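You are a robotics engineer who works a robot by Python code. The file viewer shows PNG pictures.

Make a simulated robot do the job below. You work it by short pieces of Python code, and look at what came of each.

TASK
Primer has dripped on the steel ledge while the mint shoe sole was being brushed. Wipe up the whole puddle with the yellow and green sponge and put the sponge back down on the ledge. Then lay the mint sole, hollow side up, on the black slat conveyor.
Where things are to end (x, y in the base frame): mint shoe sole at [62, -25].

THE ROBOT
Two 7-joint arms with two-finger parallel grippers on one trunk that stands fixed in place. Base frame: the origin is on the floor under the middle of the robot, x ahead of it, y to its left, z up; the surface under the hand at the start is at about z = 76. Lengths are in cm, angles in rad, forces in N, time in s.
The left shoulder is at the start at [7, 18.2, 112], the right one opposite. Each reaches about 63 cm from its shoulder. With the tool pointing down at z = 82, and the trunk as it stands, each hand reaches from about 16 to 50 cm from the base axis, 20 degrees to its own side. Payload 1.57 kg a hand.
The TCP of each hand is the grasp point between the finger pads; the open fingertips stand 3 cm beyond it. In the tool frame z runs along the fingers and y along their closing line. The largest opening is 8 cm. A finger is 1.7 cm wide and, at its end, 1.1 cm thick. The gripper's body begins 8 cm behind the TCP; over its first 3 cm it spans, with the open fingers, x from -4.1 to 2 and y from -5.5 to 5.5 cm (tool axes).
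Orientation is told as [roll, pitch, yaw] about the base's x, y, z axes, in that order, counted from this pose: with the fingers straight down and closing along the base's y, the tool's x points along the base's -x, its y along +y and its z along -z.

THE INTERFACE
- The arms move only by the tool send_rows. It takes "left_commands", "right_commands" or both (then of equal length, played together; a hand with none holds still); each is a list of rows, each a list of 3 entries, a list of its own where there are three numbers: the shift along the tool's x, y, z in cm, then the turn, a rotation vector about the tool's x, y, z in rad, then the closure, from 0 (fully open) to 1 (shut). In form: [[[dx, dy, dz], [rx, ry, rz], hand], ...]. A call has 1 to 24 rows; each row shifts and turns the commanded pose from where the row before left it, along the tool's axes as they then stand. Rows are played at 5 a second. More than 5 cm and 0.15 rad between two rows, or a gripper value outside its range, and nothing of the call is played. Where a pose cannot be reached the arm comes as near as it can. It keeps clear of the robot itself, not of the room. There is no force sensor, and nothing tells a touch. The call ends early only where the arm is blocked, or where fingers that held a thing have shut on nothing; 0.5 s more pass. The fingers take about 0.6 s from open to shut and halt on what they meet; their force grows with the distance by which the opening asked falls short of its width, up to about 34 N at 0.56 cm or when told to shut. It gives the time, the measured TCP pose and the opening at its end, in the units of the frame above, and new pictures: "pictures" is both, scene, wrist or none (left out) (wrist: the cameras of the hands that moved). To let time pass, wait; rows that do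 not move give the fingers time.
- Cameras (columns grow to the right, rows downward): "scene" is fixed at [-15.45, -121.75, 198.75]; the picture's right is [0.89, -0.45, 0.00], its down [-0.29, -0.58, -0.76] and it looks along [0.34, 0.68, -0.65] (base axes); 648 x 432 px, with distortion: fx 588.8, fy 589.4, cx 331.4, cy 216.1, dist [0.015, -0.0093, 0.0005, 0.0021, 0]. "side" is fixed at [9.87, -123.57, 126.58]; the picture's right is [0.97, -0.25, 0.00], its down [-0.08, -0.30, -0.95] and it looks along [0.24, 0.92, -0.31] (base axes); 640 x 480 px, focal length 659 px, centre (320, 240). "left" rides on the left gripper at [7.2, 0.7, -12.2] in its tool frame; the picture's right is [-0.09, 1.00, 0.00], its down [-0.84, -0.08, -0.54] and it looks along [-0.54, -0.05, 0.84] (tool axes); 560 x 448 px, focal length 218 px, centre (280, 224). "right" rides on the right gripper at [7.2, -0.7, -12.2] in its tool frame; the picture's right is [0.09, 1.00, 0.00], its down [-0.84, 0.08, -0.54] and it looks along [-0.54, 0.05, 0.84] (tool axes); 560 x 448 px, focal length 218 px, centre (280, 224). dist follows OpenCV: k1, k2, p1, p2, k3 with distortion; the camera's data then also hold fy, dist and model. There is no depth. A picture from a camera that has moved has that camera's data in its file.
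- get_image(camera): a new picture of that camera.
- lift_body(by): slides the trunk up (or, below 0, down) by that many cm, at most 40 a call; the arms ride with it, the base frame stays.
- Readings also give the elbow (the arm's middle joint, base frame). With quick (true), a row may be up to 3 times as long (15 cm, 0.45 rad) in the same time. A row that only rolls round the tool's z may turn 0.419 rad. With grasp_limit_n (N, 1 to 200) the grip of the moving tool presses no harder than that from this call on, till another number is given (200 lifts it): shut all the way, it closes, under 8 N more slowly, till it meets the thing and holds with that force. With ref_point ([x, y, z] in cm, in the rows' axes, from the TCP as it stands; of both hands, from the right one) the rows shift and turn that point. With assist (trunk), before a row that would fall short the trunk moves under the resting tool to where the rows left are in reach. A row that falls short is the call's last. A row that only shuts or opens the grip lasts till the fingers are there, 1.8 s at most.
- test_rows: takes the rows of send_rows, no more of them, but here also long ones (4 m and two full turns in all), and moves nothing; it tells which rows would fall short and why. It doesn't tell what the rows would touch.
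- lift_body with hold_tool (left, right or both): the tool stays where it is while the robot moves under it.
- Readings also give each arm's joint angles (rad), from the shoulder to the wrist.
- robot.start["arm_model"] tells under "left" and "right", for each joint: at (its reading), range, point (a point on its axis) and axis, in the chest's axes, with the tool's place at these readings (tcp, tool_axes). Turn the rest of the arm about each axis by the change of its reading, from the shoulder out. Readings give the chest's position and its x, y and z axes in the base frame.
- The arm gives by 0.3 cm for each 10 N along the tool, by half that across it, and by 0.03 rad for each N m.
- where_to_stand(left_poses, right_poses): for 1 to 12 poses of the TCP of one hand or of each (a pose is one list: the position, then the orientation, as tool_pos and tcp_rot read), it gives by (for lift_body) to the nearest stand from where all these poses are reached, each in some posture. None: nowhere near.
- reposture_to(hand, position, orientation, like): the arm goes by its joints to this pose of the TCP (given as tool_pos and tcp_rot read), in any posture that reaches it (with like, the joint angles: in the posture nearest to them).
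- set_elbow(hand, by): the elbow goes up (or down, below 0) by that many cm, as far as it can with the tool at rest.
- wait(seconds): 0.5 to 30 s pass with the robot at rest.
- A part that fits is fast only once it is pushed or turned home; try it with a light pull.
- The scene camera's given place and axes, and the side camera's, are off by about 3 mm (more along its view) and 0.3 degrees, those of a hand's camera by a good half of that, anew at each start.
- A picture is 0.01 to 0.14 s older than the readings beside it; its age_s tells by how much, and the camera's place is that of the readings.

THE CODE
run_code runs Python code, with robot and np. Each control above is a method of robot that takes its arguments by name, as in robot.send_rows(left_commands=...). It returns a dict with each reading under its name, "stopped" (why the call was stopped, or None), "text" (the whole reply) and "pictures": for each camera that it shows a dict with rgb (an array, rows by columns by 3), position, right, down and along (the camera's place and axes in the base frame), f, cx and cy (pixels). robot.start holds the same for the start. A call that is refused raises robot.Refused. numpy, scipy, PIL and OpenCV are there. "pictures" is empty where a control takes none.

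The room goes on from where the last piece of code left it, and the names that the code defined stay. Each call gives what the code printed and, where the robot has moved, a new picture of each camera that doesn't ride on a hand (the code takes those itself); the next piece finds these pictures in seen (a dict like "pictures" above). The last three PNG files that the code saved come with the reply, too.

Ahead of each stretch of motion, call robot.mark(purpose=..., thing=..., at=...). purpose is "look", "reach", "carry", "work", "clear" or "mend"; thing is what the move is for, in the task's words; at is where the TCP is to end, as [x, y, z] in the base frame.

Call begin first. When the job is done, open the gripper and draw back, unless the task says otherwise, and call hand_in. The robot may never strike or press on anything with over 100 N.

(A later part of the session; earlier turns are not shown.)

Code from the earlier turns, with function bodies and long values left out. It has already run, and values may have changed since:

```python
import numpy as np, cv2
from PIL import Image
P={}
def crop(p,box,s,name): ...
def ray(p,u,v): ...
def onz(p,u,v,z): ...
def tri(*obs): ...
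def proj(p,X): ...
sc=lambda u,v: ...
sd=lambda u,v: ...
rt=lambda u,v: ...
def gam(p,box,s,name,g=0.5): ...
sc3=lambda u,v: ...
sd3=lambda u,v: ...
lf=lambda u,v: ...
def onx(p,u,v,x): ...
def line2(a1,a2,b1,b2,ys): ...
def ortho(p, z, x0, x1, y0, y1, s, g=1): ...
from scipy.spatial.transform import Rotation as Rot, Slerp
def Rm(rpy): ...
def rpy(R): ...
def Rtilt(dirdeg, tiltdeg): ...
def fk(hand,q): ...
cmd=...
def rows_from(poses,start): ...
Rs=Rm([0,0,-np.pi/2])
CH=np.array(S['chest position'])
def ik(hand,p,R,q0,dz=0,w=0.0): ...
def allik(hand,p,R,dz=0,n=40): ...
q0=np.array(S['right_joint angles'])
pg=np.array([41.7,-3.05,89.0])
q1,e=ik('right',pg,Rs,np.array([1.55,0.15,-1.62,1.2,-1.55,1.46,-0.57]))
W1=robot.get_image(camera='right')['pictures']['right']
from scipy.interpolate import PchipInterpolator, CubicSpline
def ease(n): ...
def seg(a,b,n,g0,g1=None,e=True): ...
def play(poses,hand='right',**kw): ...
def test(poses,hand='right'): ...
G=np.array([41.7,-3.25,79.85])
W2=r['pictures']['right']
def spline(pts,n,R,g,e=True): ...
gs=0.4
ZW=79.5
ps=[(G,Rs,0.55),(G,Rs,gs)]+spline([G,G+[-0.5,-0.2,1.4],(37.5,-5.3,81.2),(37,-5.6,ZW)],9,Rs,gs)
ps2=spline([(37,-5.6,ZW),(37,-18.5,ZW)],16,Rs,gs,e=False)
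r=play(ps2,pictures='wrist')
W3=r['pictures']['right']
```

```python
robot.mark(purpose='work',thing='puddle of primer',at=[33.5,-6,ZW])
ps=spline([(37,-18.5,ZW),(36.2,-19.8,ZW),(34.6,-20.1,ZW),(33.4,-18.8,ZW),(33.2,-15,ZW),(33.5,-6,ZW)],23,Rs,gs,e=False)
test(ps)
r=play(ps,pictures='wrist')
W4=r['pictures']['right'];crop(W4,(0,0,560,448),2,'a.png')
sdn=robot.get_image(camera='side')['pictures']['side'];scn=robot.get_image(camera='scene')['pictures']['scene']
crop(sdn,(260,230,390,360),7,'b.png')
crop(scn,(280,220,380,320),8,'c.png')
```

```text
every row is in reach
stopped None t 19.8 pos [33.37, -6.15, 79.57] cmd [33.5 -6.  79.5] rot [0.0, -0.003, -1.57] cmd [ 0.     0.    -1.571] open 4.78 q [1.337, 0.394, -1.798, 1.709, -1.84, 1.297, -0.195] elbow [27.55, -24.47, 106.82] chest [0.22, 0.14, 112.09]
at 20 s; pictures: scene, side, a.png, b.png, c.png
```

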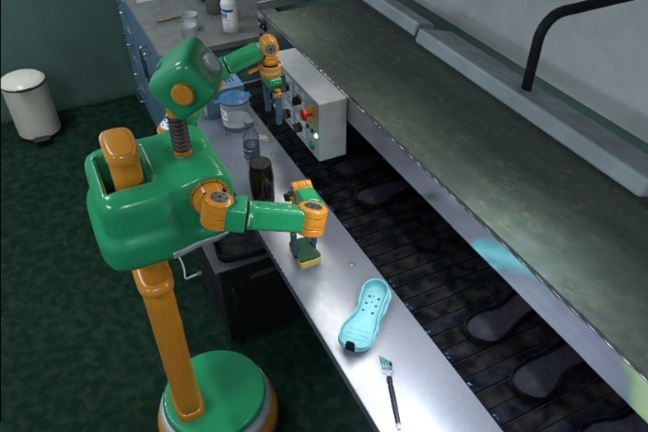

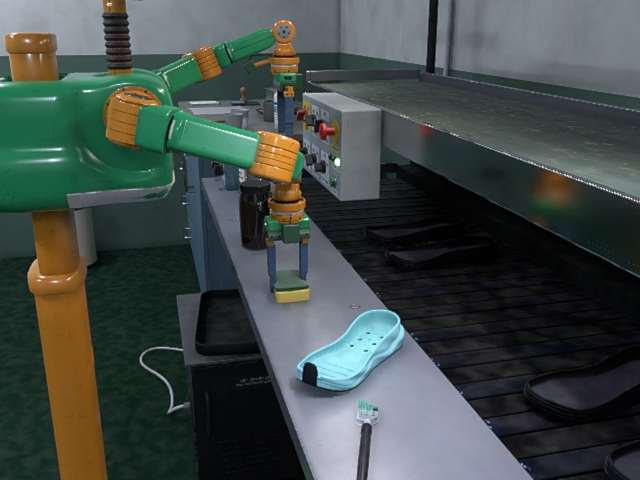

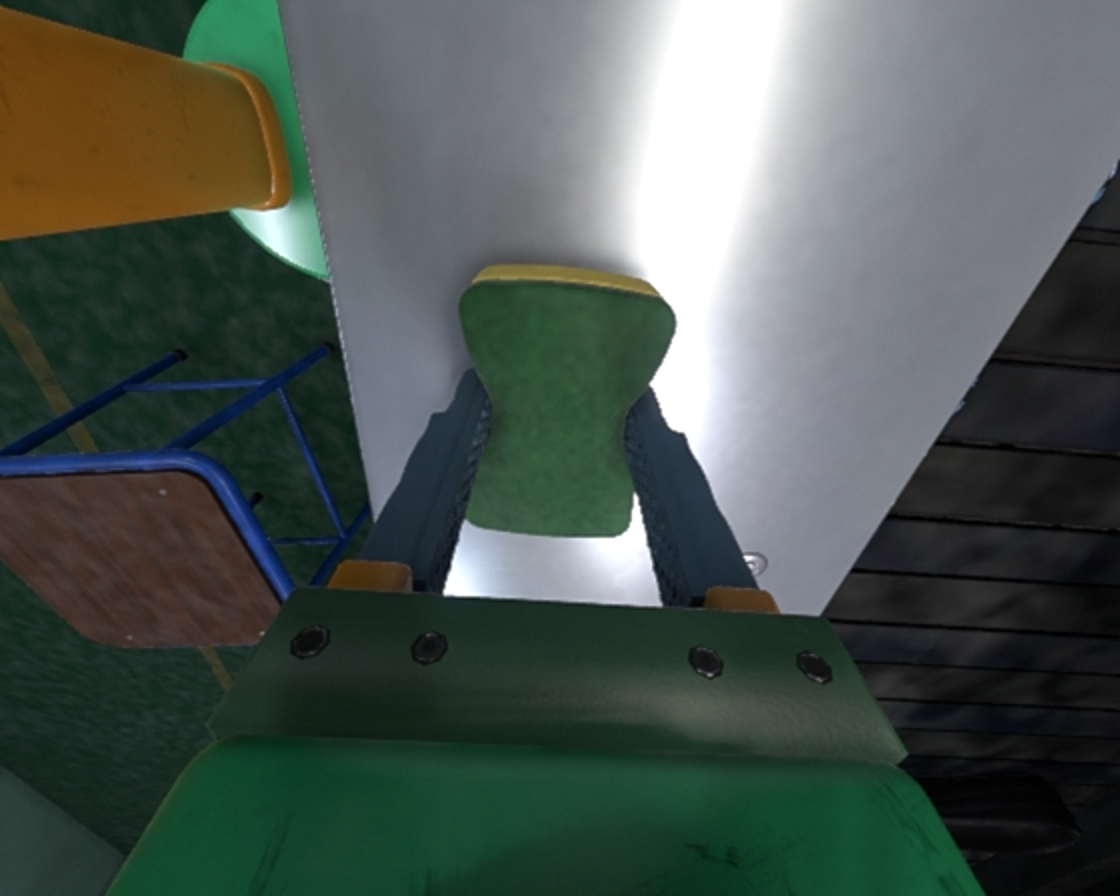

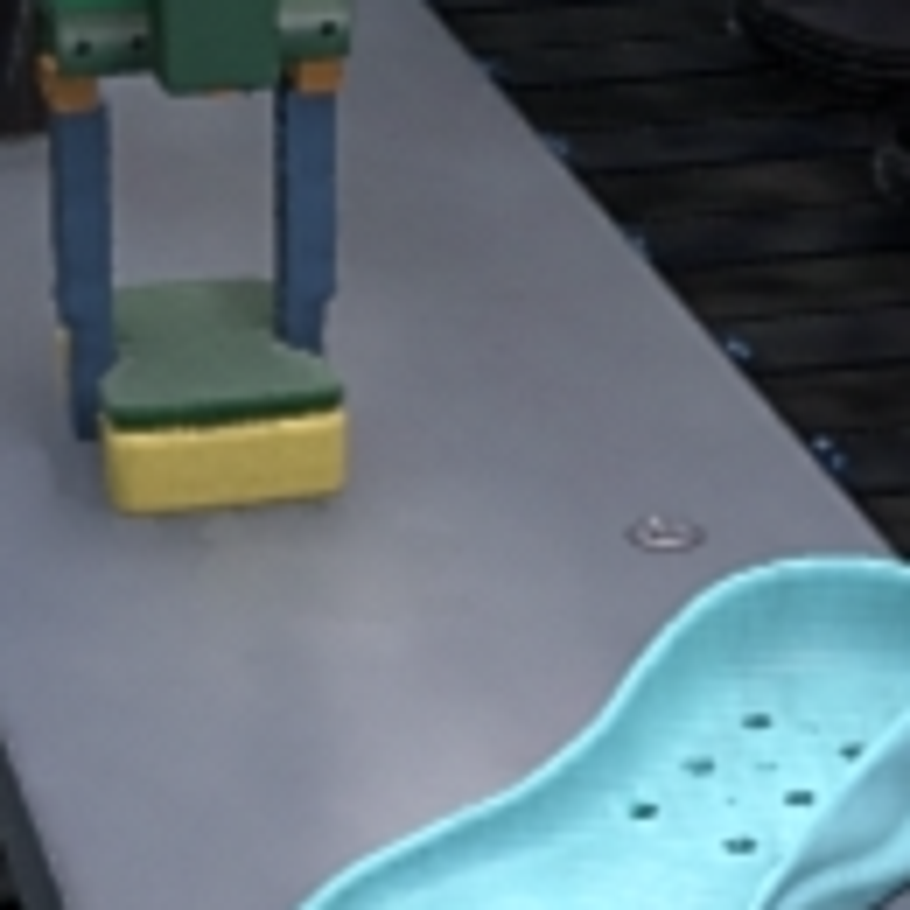

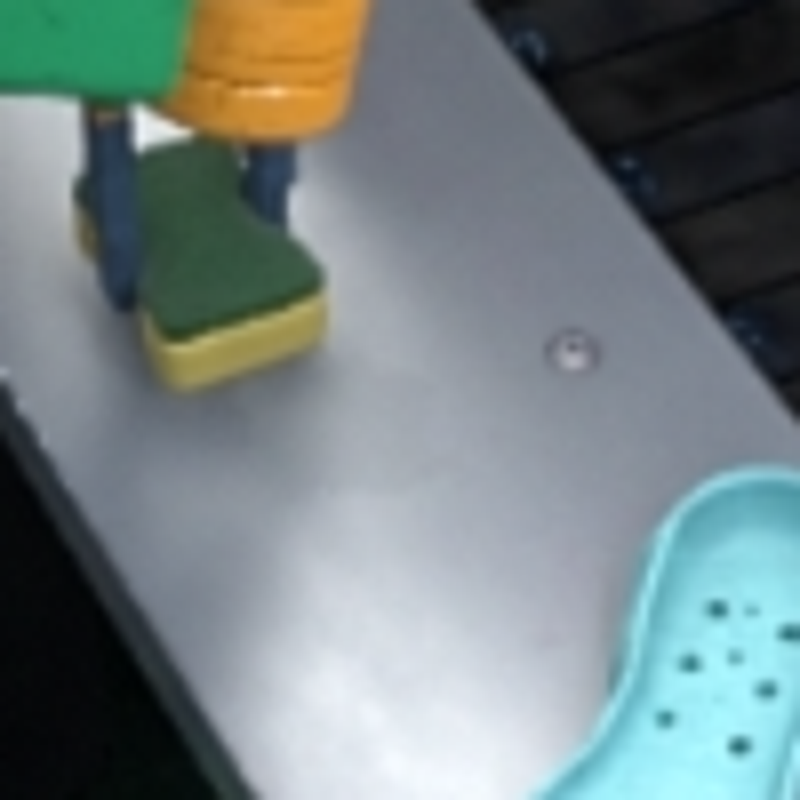

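```python
def avg(cam,n=6):
    ps=[robot.get_image(camera=cam)['pictures'][cam] for _ in range(n)]
    p=dict(ps[-1]);p['rgb']=np.mean([q['rgb'].astype(np.float32) for q in ps],0);return p
def stretch(p,box,s,k=10,sig=8):
    a=p['rgb'].astype(np.float32);a=cv2.GaussianBlur(a,(0,0),0.7)
    b=cv2.medianBlur(p['rgb'].astype(np.uint8),2*sig+1).astype(np.float32);b=cv2.GaussianBlur(b,(0,0),2)
    o=np.clip(128+k*(a-b),0,255).astype(np.uint8)
    im=Image.fromarray(o).crop(box);return im.resize((im.width*s,im.height*s),Image.BICUBIC)
def lin(p,box,s,lo,hi):
    o=np.clip((p['rgb'].astype(np.float32)-lo)/(hi-lo)*255,0,255).astype(np.uint8)
    im=Image.fromarray(o).crop(box);return im.resize((im.width*s,im.height*s),Image.BICUBIC)
A=avg('side')
lin(A,(265,280,365,345),10,105,160).save('a.png')
lin(W3,(190,60,330,160),7,110,190).save('b.png')
B=avg('right')
lin(B,(210,250,350,310),8,150,255).save('c.png')
```

```text
at 20 s; pictures: a.png, b.png, c.png
```

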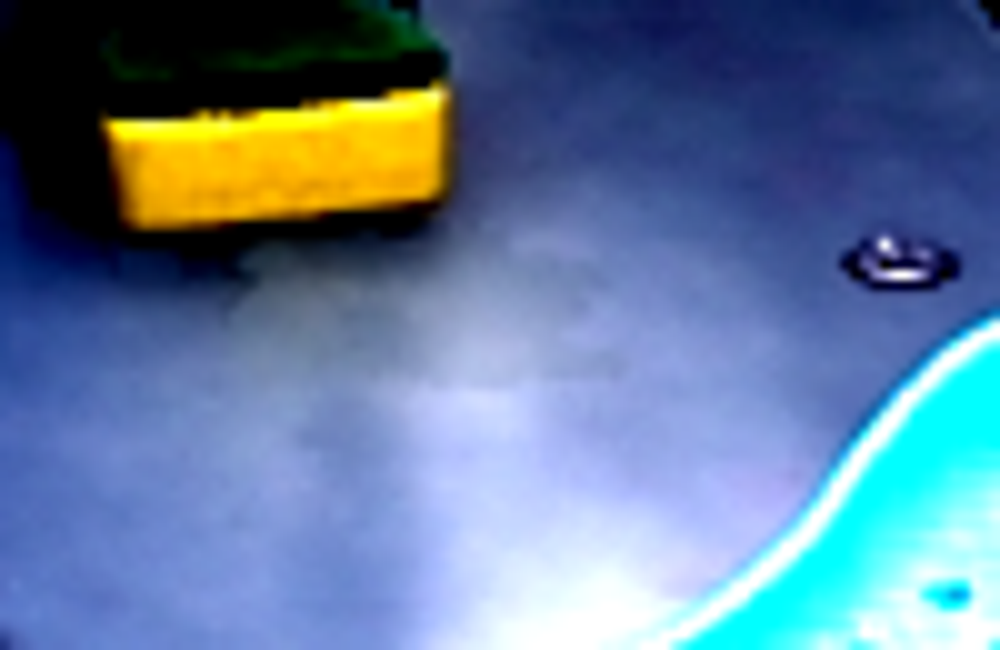

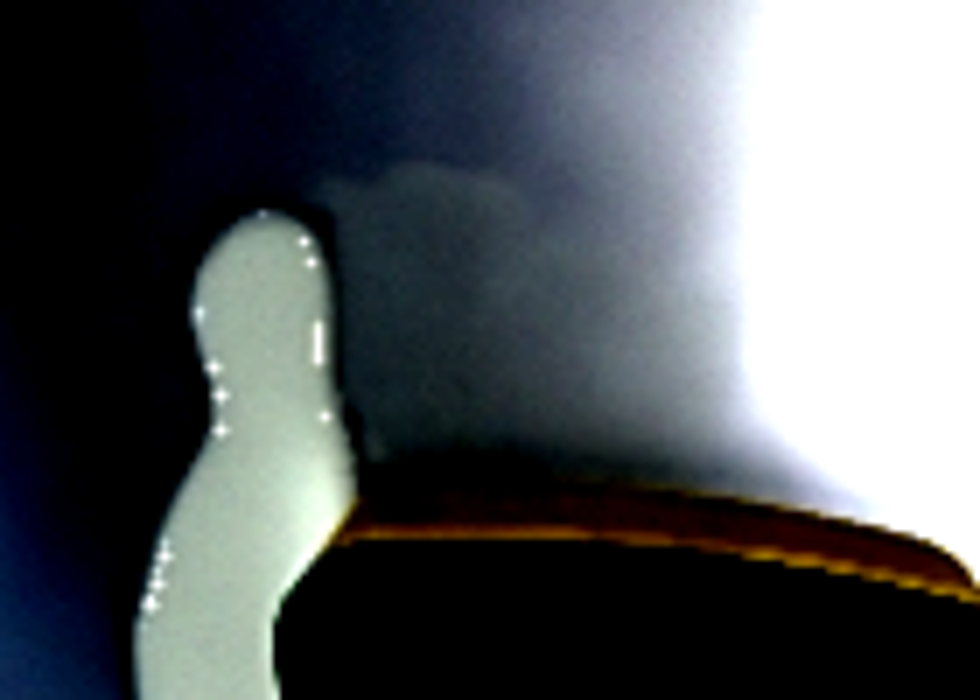

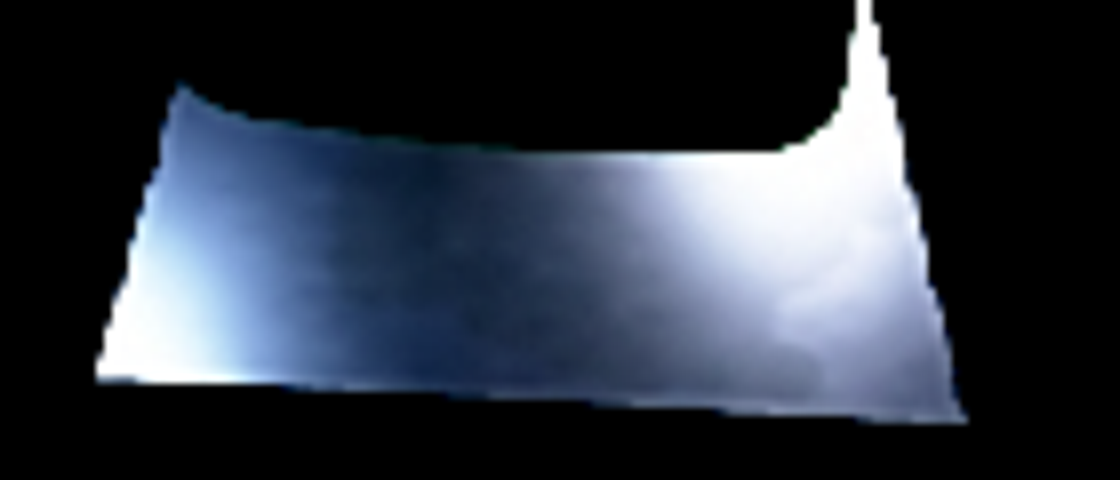

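```python
def orth_raw(p,z,x0,x1,y0,y1,s):
    ys=np.arange(y1,y0,-1/s);xs=np.arange(x1,x0,-1/s)
    Y,X=np.meshgrid(ys,xs)
    d=np.stack([X,Y,np.full_like(X,z)],-1)-p['position']
    x,y,zz=d@p['right'],d@p['down'],d@p['along'];x=x/zz;y=y/zz
    u=(p['cx']+p['f']*x).astype(np.float32);v=(p['cy']+p.get('fy',p['f'])*y).astype(np.float32)
    return cv2.remap(np.ascontiguousarray(p['rgb'].astype(np.float32)),u,v,cv2.INTER_CUBIC)
A=avg('side',12);C=avg('scene',12)
outs=[]
for p in (A,C,P['side']):
    o=orth_raw(p,76.05,28,43,-23,-8,30);c=(o[...,2]-o[...,1])/o[...,1]*100
    print([ (x,round(float(c[int((43-x)*30)-8:int((43-x)*30)+8,180:240].mean()),1)) for x in range(29,42)])
    m=np.median(c);outs.append(np.clip(128+(c-m)*25,0,255).astype(np.uint8))
Image.fromarray(np.hstack(outs)).save('a.png')
```

```text
[(29, 12.3), (30, 10.3), (31, 8.7), (32, 5.5), (33, 4.3), (34, 5.2), (35, 5.4), (36, 6.0), (37, 6.6), (38, 7.7), (39, 9.2), (40, 9.8), (41, 10.1)]
[(29, 6.7), (30, 6.7), (31, 6.7), (32, 6.0), (33, 5.4), (34, 4.7), (35, 4.1), (36, 4.2), (37, 4.6), (38, 5.0), (39, 5.4), (40, 6.0), (41, 6.3)]
[(29, 11.6), (30, 11.3), (31, 11.1), (32, 6.0), (33, 1.3), (34, 1.0), (35, 1.2), (36, 1.0), (37, 1.0), (38, 1.1), (39, 5.6), (40, 5.8), (41, 6.0)]
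at 20 s; pictures: a.png
```

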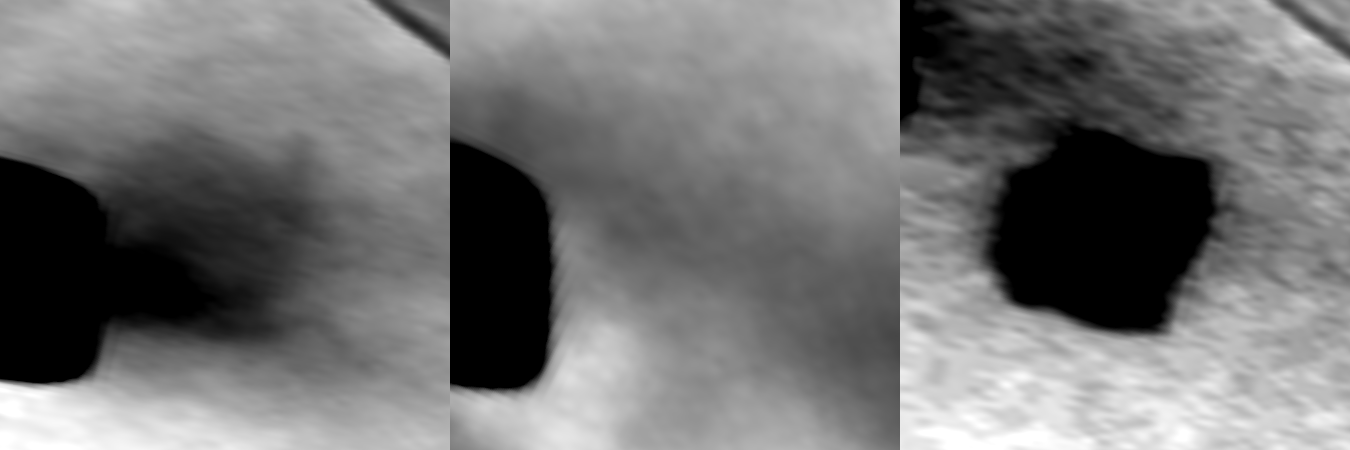

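```python
robot.mark(purpose='carry',thing='yellow and green sponge',at=list(G))
ps=spline([(33.5,-6,ZW),(34.0,-5.8,81.3),G+[-0.6,-0.2,1.5],G],10,Rs,gs)
test(ps)
r=play(ps,pictures='wrist')
crop(r['pictures']['right'],(0,0,560,448),2,'b.png')
A=avg('side')
lin(A,(255,270,365,345),9,105,160).save('a.png')
L=avg('left',3);lin(L,(0,40,160,220),6,100,255).save('c.png')
```

```text
every row is in reach
stopped None t 22.1 pos [41.65, -3.2, 79.81] cmd [41.7  -3.25 79.85] rot [0.0, -0.002, -1.569] cmd [ 0.     0.    -1.571] open 4.78 q [1.328, 0.08, -1.714, 0.995, -1.691, 1.306, -0.623] elbow [28.22, -17.58, 106.79] chest [0.32, 0.22, 112.08]
at 22 s; pictures: scene, side, b.png, a.png, c.png
```

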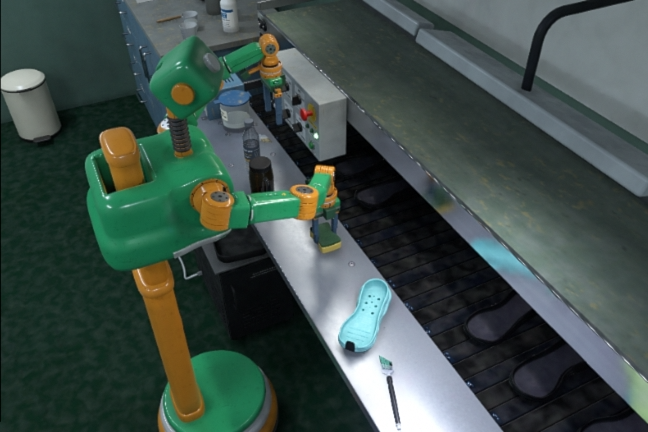

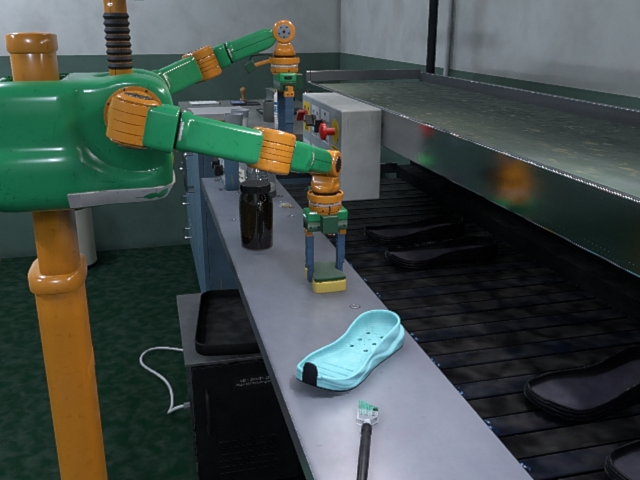

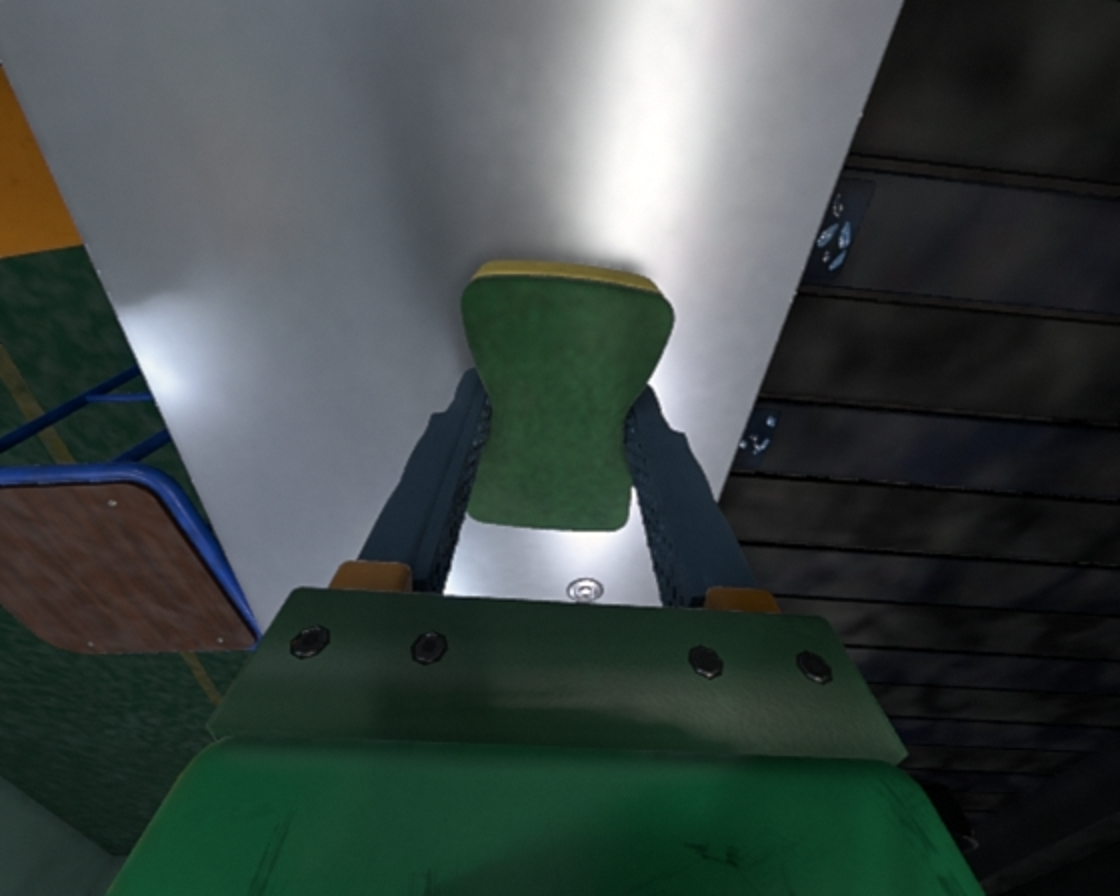

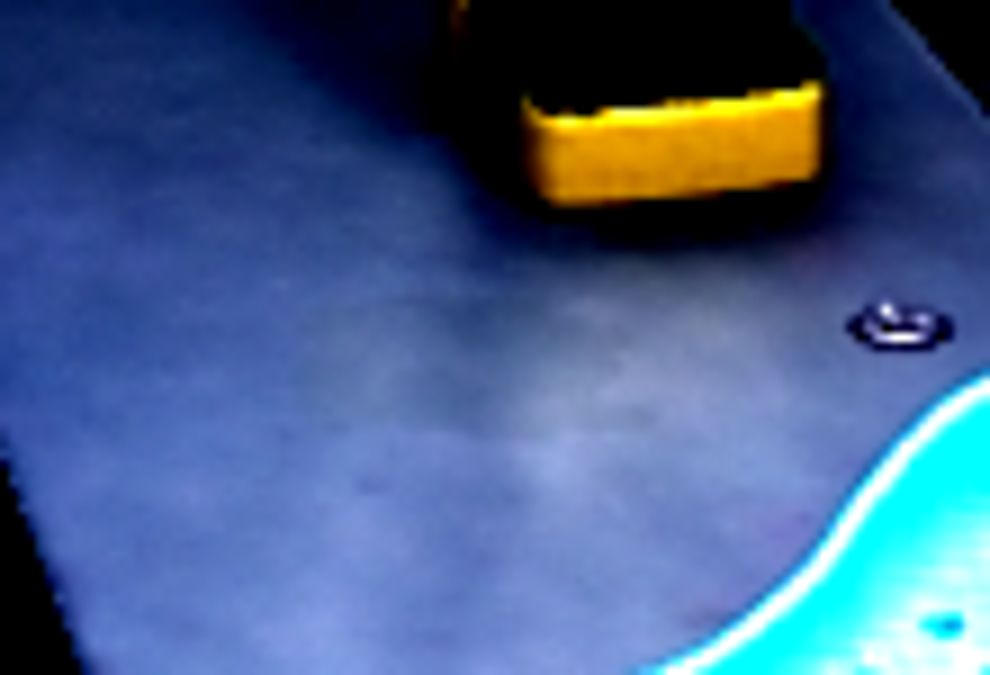

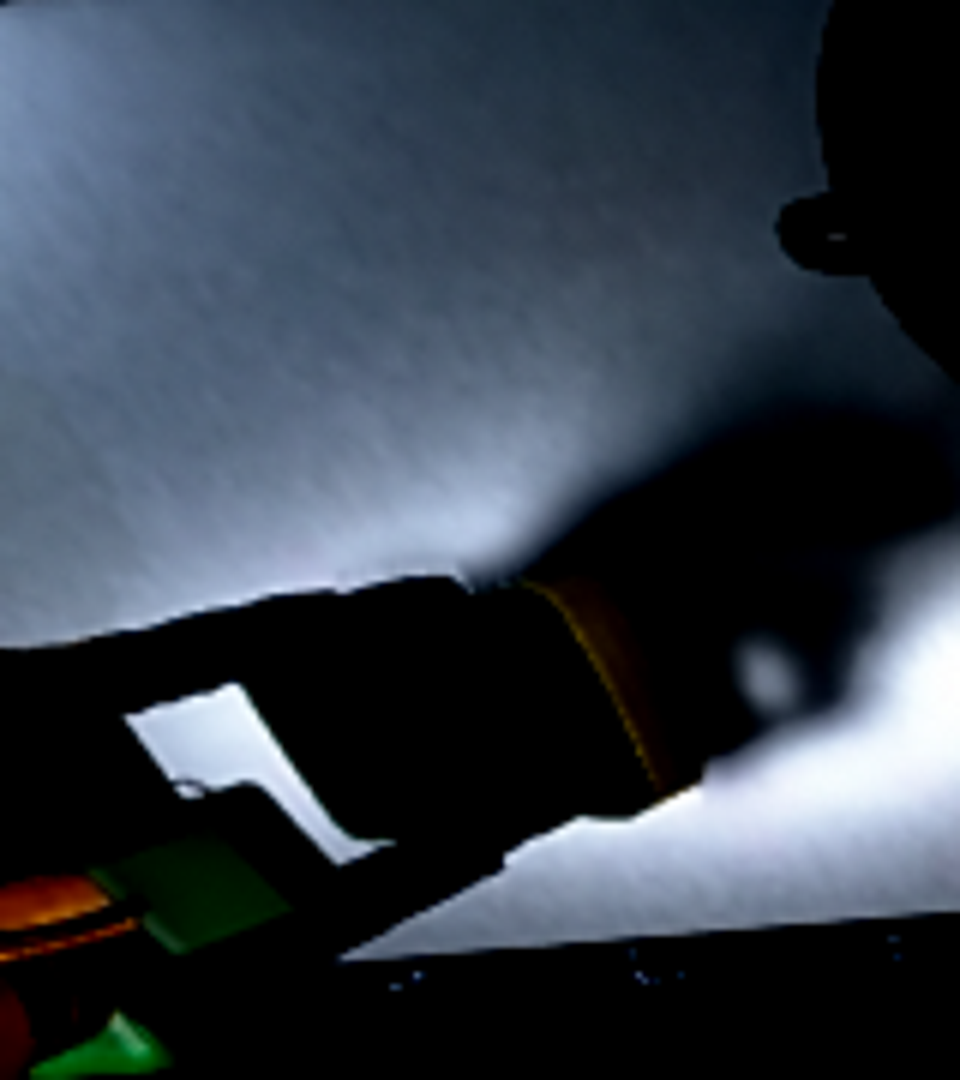

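```python
r7=lambda u,v:(P['right'],100+(u+.5)/7-.5,115+(v+.5)/7-.5)
s9=lambda u,v:(P['side'],285+(u+.5)/9-.5,295+(v+.5)/9-.5)
rimR=[(245,145),(290,132),(340,130),(400,142),(460,170),(520,215),(570,260),(610,295),(650,360),(680,425),(705,480),(735,520),(870,662),(930,720),(980,780),(1008,835),(1008,885),(985,922),(940,945),(890,948),(830,932),(790,905),(765,880),(575,690),(500,625),(420,555),(340,485),(270,415),(215,345),(180,290),(168,250)]
rimS=[(150,680),(112,640),(140,605),(190,560),(240,522),(300,490),(370,455),(440,425),(500,385),(550,340),(590,280),(640,215),(700,168),(770,142),(850,135),(930,143),(990,175),(1022,215),(1022,250),(985,290),(930,340),(880,395),(830,465),(780,530),(745,585),(710,645),(670,700),(620,735),(560,755),(480,758),(400,750),(330,740)]
cs=np.array([s9(*a)[1:] for a in rimS]);t=np.linspace(0,len(cs)-1,1500);csd=CubicSpline(np.arange(len(cs)),cs)(t)
C0=np.array([37.7,-34.7]);a0=np.radians(43);U=np.array([np.cos(a0),np.sin(a0)]);V=np.array([-U[1],U[0]])
loc=lambda X:np.array([(X[:2]-C0)@U,(X[:2]-C0)@V,X[2]]).round(2)
rim3=[]
for a in rimR:
    best=min(((np.linalg.norm(csd-proj(P['side'],onz(*r7(*a),z)),axis=1).min(),z) for z in np.arange(77.5,81.5,0.02)))
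    X=onz(*r7(*a),best[1]);rim3.append(X);print(X.round(2),loc(X),round(best[0],2))
print('right bottom')
for a in [(1060,455),(1000,505),(930,562),(860,620),(790,680),(730,750),(670,805),(600,850)]: print(loc(onz(*s9(*a),76.1)))
print('left bottom')
for a in [(560,172),(620,225),(670,295),(710,365),(745,430),(780,470),(890,565),(960,615),(1020,680),(1060,750)]: print(loc(onz(*r7(*a),76.1)))
def ortho_loc(p,z,s=36,g=1.3,ur=15,vr=7):
    us=np.arange(-ur,ur,1/s);vs=np.arange(vr,-vr,-1/s);UU,VV=np.meshgrid(us,vs)
    X=np.stack([C0[0]+UU*U[0]+VV*V[0],C0[1]+UU*U[1]+VV*V[1],np.full_like(UU,z)],-1)
    uv=proj(p,X).astype(np.float32)
    im=cv2.remap(np.ascontiguousarray(p['rgb'].astype(np.float32)),uv[0],uv[1],cv2.INTER_CUBIC)
    im=(255*np.clip(im/255.,0,1)**g).astype(np.uint8);ov=im.copy()
    for k in range(-14,15,2):
        c=int((k+ur)*s);cv2.line(ov,(c,0),(c,im.shape[0]),(255,0,0),1);cv2.putText(ov,str(k),(c+2,12),0,0.45,(255,0,0),1)
    for k in range(-6,7,2):
        c=int((vr-k)*s);cv2.line(ov,(0,c),(im.shape[1],c),(255,0,0),1);cv2.putText(ov,str(k),(2,c-2),0,0.45,(255,0,0),1)
    return cv2.addWeighted(im,.5,ov,.5,0)
C=avg('scene',8)
Image.fromarray(np.vstack([ortho_loc(C,78.5),ortho_loc(P['right'],78.5)])).save('a.png')
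```

```text
[ 28.07 -41.29  80.38] [-11.53   1.75  80.38] 0.09
[ 27.89 -40.72  79.78] [-11.28   2.29  79.78] 0.07
[ 27.91 -40.08  79.16] [-10.83   2.74  79.16] 0.01
[ 28.21 -39.36  78.36] [-10.11   3.06  78.36] 0.03
[ 28.62 -38.18  78.5 ] [-9.01  3.65 78.5 ] 0.03
[ 29.44 -37.14  78.42] [-7.71  3.85 78.42] 0.05
[ 30.27 -36.24  78.44] [-6.48  3.94 78.44] 0.04
[ 30.96 -35.51  78.4 ] [-5.49  4.   78.4 ] 0.07
[ 32.27 -34.78  78.54] [-4.03  3.64 78.54] 0.07
[ 33.63 -34.23  78.74] [-2.66  3.12 78.74] 0.07
[ 34.85 -33.78  78.84] [-1.46  2.62 78.84] 0.06
[ 35.76 -33.19  78.86] [-0.38  2.43 78.86] 0.09
[ 38.9  -30.14  79.44] [ 3.99  2.52 79.44] 0.06
[ 40.15 -28.68  79.82] [ 5.9   2.73 79.82] 0.02
[ 41.6  -27.45  80.1 ] [ 7.8   2.64 80.1 ] 0.06
[ 43.08 -26.74  80.26] [ 9.36  2.15 80.26] 0.05
[ 44.6  -26.73  80.32] [10.48  1.12 80.32] 0.05
[ 45.78 -27.31  80.42] [10.95 -0.1  80.42] 0.06
[ 47.95 -28.78  78.88] [11.53 -2.66 78.88] 0.04
[ 47.4  -29.93  79.8 ] [10.34 -3.13 79.8 ] 0.0
[ 46.86 -31.45  79.96] [ 8.91 -3.86 79.96] 0.04
[ 46.06 -32.43  79.94] [ 7.66 -4.04 79.94] 0.06
[ 45.36 -33.04  79.86] [ 6.73 -4.01 79.86] 0.08
[ 40.67 -37.53  78.86] [ 0.25 -4.09 78.86] 0.1
[ 39.19 -39.2   78.54] [-1.98 -4.31 78.54] 0.06
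[ 37.71 -41.    78.08] [-4.29 -4.62 78.08] 0.04
[ 36.15 -42.59  77.9 ] [-6.51 -4.71 77.9 ] 0.07
[ 34.47 -43.64  78.12] [-8.46 -4.33 78.12] 0.09
[ 32.77 -44.12  78.58] [-10.03  -3.53  78.58] 0.1
[ 31.49 -44.27  78.98] [-11.07  -2.76  78.98] 0.05
[ 30.6  -44.14  79.18] [-11.63  -2.06  79.18] 0.07
right bottom
[ 8.67 -4.87 76.1 ]
[ 6.34 -4.81 76.1 ]
[ 3.75 -4.71 76.1 ]
[ 1.23 -4.64 76.1 ]
[-1.25 -4.61 76.1 ]
[-3.84 -4.87 76.1 ]
[-5.91 -4.89 76.1 ]
[-7.73 -4.62 76.1 ]
left bottom
[-7.99  4.11 76.1 ]
[-6.45  4.26 76.1 ]
[-4.73  3.93 76.1 ]
[-3.08  3.4  76.1 ]
[-1.49  2.85 76.1 ]
[-0.28  2.75 76.1 ]
[ 3.18  3.05 76.1 ]
[ 5.29  3.46 76.1 ]
[ 7.66  3.38 76.1 ]
[ 9.95  2.75 76.1 ]
at 22 s; pictures: a.png
```

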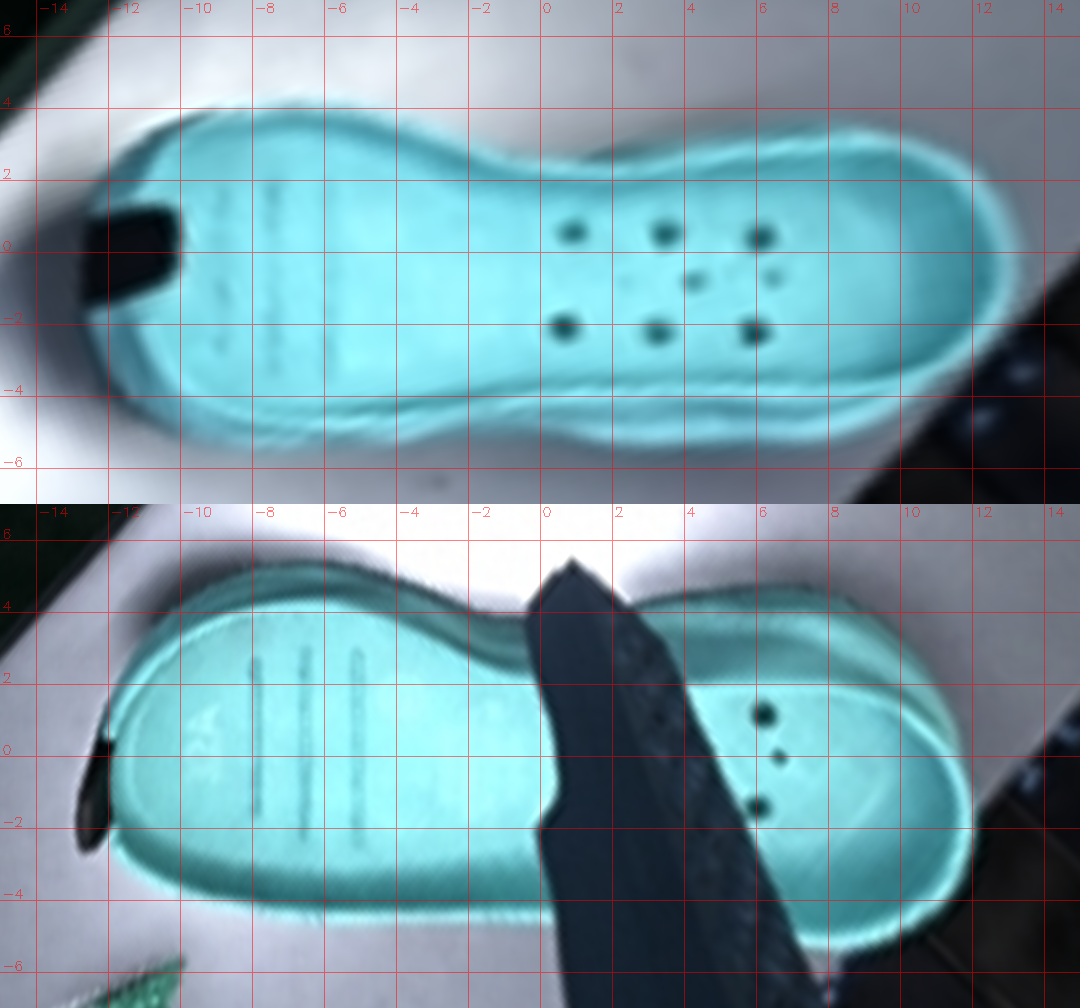

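```python
import io,contextlib
SH=np.array([7.06,-18.1,112.05])
for T in [50]:
  for dz in [20,14,10]:
    for x in [59,60,61,61.5,62,62.5,63]:
        R=Rtilt(-28,T);p=np.array([x,-25,77.4+dz]);w=p-21*R[:,2]
        print(T,dz,x,np.linalg.norm(w-SH).round(1),robot.test_rows(right_commands=rows_from([((41,-4,87),Rs,0),((38,-35,80+dz),Rtilt(43,T),0),(p,R,0)],cmd['right']))['text'][:170])
```

```text
50 20 59 37.8 every row is in reach
50 20 60 38.8 every row is in reach
50 20 61 39.8 every row is in reach
50 20 61.5 40.3 every row is in reach
50 20 62 40.8 every row is in reach
50 20 62.5 41.3 every row is in reach
50 20 63 41.8 every row is in reach
50 14 59 38.4 every row is in reach
50 14 60 39.4 every row is in reach
50 14 61 40.4 every row is in reach
50 14 61.5 40.9 every row is in reach
50 14 62 41.4 every row is in reach
50 14 62.5 41.9 every row is in reach
50 14 63 42.3 every row is in reach
50 10 59 39.4 every row is in reach
50 10 60 40.3 every row is in reach
50 10 61 41.3 every row is in reach
50 10 61.5 41.8 every row is in reach
50 10 62 42.2 every row is in reach
50 10 62.5 42.7 right hand would fall short: row 3 (row 3: the arm is stretched; short by 0.4 cm and 0.017 rad; the last pose is in reach with the trunk moved by -5.0 cm; with assist the
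50 10 63 43.2 right hand would fall short: row 3 (row 3: the arm is stretched; short by 0.8 cm and 0.035 rad; the last pose is in reach with the trunk moved by -5.0 cm; with assist the
at 22 s; pictures: scene, side
```

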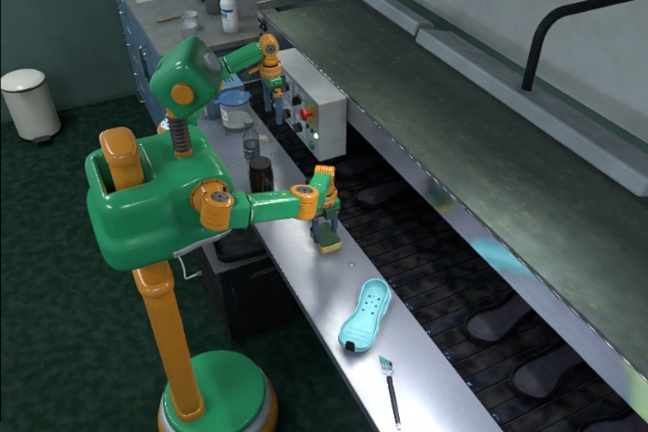

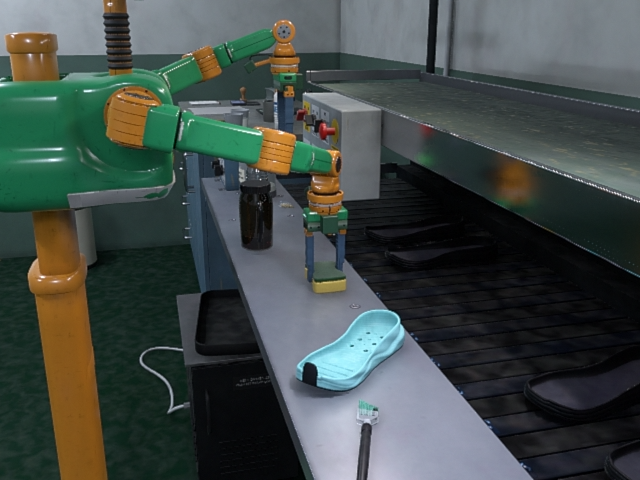

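```python
def W(u,v,z): return np.r_[C0+u*U+v*V,z]
def blend(pts,n,Ra,Rb,g0,g1=None,r0=0.0,r1=1.0):
    g1=g0 if g1 is None else g1
    ps=spline(pts,n,Ra,g0);sl=Slerp([0,1],Rot.from_matrix([Ra,Rb]));out=[]
    for i,(p,_,_) in enumerate(ps):
        s=np.clip(((i+1)/n-r0)/(r1-r0),0,1);s=s*s*(3-2*s)
        out.append((p,sl(s).as_matrix(),g0+(g1-g0)*s))
    return out
Rg=Rtilt(43,50)
PRE=W(-1.5,-0.9,84.5)
up=[(G,Rs,0),(G+[0,0,0.5],Rs,0),(G+[0,0,1.6],Rs,0),(G+[0,0,3.1],Rs,0)]
mv=blend([G+[0,0,3.1],G+[-0.3,-2.5,6.2],(39.5,-22,87.5),PRE],15,Rs,Rg,0)
# keep the rise flowing into the traverse
pts=np.array([G+[0,0,3.1],G+[-0.3,-2.5,6.2],(39.5,-22,87.5),PRE]);d=np.r_[0,np.cumsum(np.linalg.norm(np.diff(pts,axis=0),axis=1))]
f=PchipInterpolator(d/d[-1],pts);v=np.array([1.7,2.1,2.5,2.9,3.2,3.3,3.3,3.3,3.2,2.9,2.5,2,1.4,.9,.4]);ss=np.cumsum(v)/v.sum()
mv=[(f(min(s,1)),m[1],0) for s,m in zip(ss,mv)]
test(up+mv)
print(max(np.linalg.norm(x[1]) for x in rows_from(up+mv,cmd['right'])))
robot.mark(purpose='clear',thing='yellow and green sponge',at=list(G))
r=play(up[:1])
assert r['right_opening']>7.5
robot.mark(purpose='reach',thing='mint shoe sole',at=list(map(float,W(-0.5,-0.9,79.9))))
r=play(up[1:]+mv)
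W5=avg('right',4)
Image.fromarray(W5['rgb'].astype(np.uint8)).resize((1120,896),Image.BICUBIC).save('a.png')
Image.fromarray(np.vstack([ortho_loc(W5,78.8),ortho_loc(W5,77)])).save('b.png')
print(loc(W5['position']))
```

```text
every row is in reach
0.11775409223589539
stopped None t 22.7 pos [41.7, -3.23, 79.84] cmd [41.7  -3.25 79.85] rot [-0.002, -0.003, -1.569] cmd [ 0.     0.    -1.571] open 7.99 q [1.326, 0.073, -1.714, 0.983, -1.689, 1.306, -0.63] elbow [28.01, -17.63, 106.29] chest [0.35, 0.23, 112.07]
stopped None t 26.8 pos [37.05, -36.77, 84.52] cmd [ 37.22 -36.38  84.5 ] rot [0.001, 0.874, -2.39] cmd [ 0.     0.873 -2.391] open 7.99 q [0.853, 1.482, -1.504, 1.197, -0.232, 0.857, -1.859] elbow [10.03, -39.83, 109.2] chest [0.12, -0.11, 111.98]
[-6.36 -0.31 97.78]
at 27 s; pictures: scene, side, a.png, b.png
```

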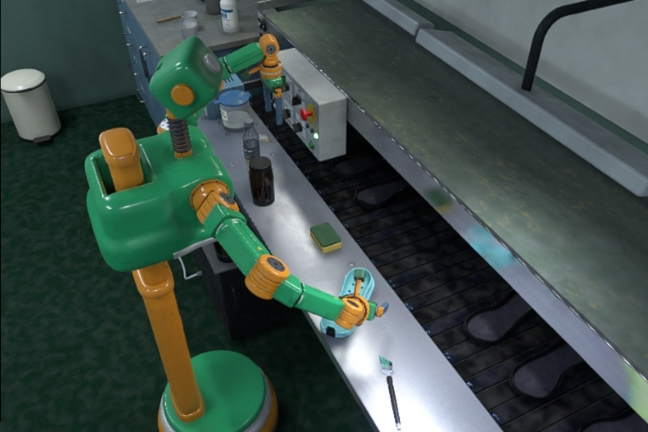

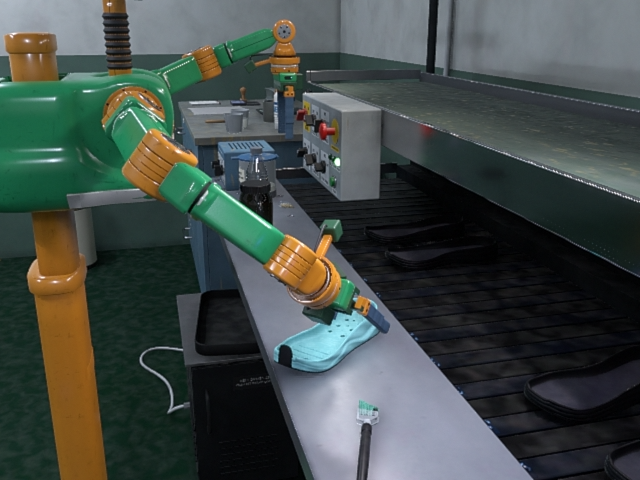

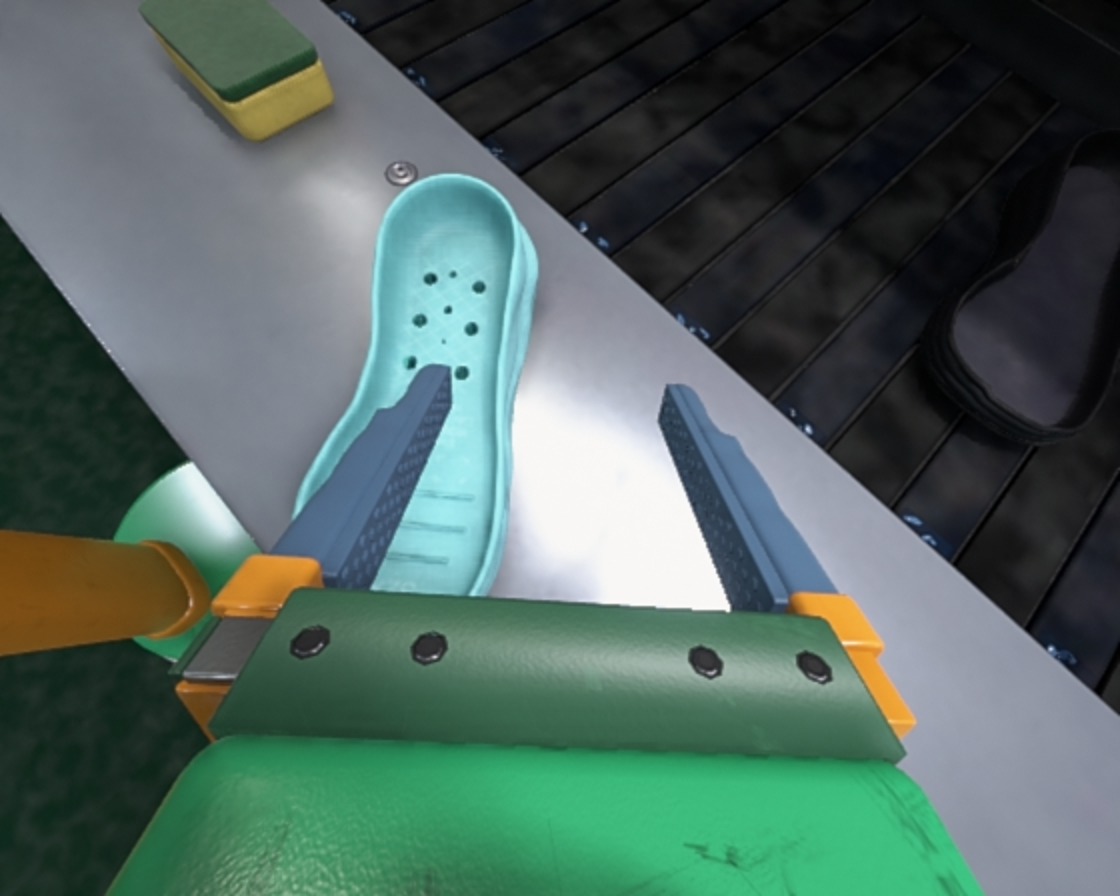

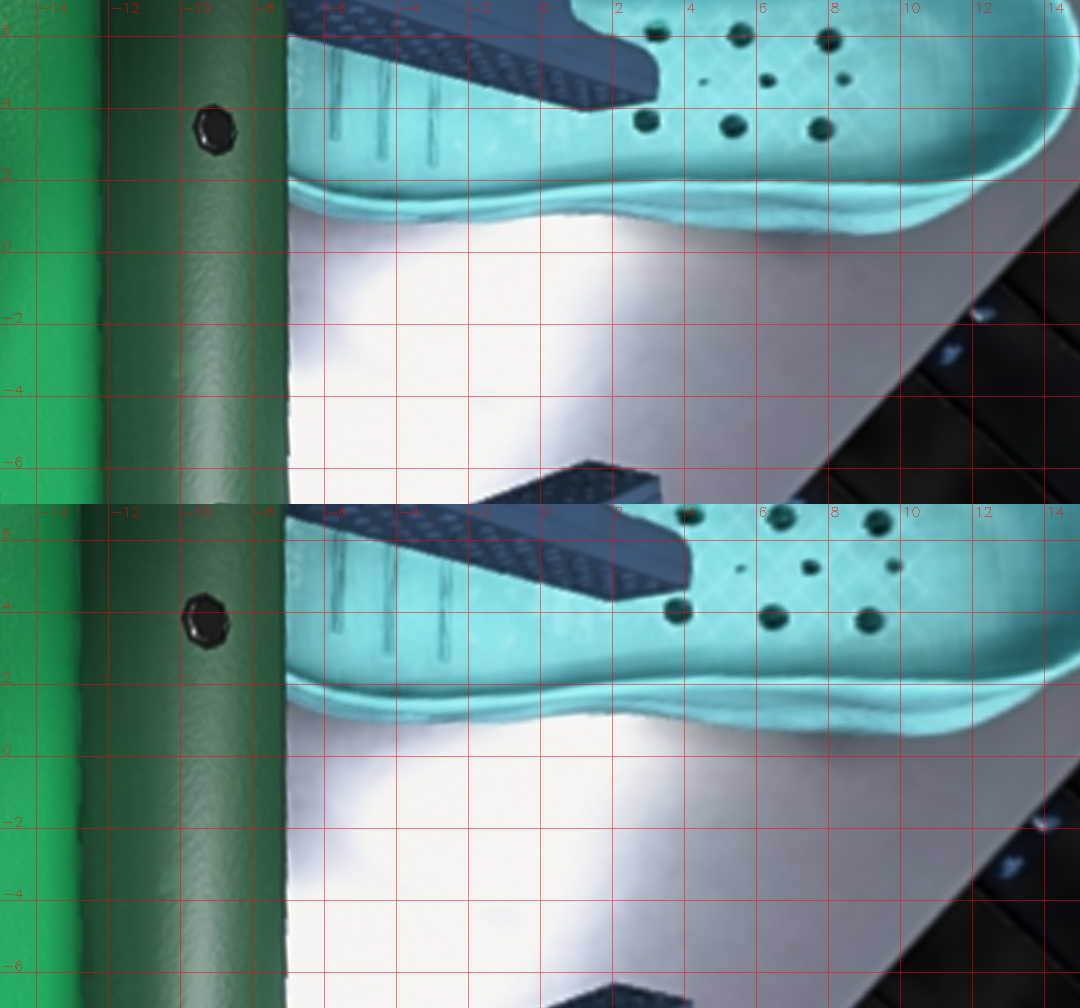

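```python
w5=lambda u,v:(W5,(u+.5)/2-.5,(v+.5)/2-.5)
W5b=avg('right',4);print('still?',np.abs(W5b['rgb']-W5['rgb']).mean(), np.abs(W5b['rgb']-W5['rgb']).max())
print('screw',onz(*w5(401,173),76.1))
old=np.array([[42.22,-29.73,77.75],[40.32,-31.18,77.6],[38.41,-32.96,77.5],[40.02,-35.16,77.5],[42.01,-33.4,77.6],[43.9,-31.73,77.75]])
new=np.array([onz(*w5(*a),z) for a,z in zip([(430.5,278.5),(420.5,320),(411,362.5),(461.5,373),(471,328.5),(479,287)],old[:,2])])
print((new-old).round(2),(new-old).mean(0))
C0old=np.array([37.7,-34.7]);C0=C0old+(new-old).mean(0)[:2];print(C0)
A=avg('side',6);C=avg('scene',6)
Image.fromarray(np.vstack([ortho_loc(W5,78.9,s=40),ortho_loc(W5,77,s=40)])).save('a.png')
gam(W5,(140,80,290,305),6,'b.png',1.8)
gam(A,(265,275,405,385),8,'c.png',1.2)
print(loc(W5['position']),loc(np.array(r['right_tool_pos'])))
```

```text
still? 1.6887681 11.0
screw [ 43.98226843 -15.58365996  76.1       ]
[[-2.3   5.58  0.  ]
 [-2.34  5.46  0.  ]
 [-2.3   5.67  0.  ]
 [-2.39  5.75  0.  ]
 [-2.4   5.59  0.  ]
 [-2.38  5.51  0.  ]] [-2.35333174  5.59358963  0.        ]
[ 35.34666826 -29.10641037]
[-8.45 -6.   97.78] [-3.98 -6.77 84.52]
at 27 s; pictures: a.png, b.png, c.png
```

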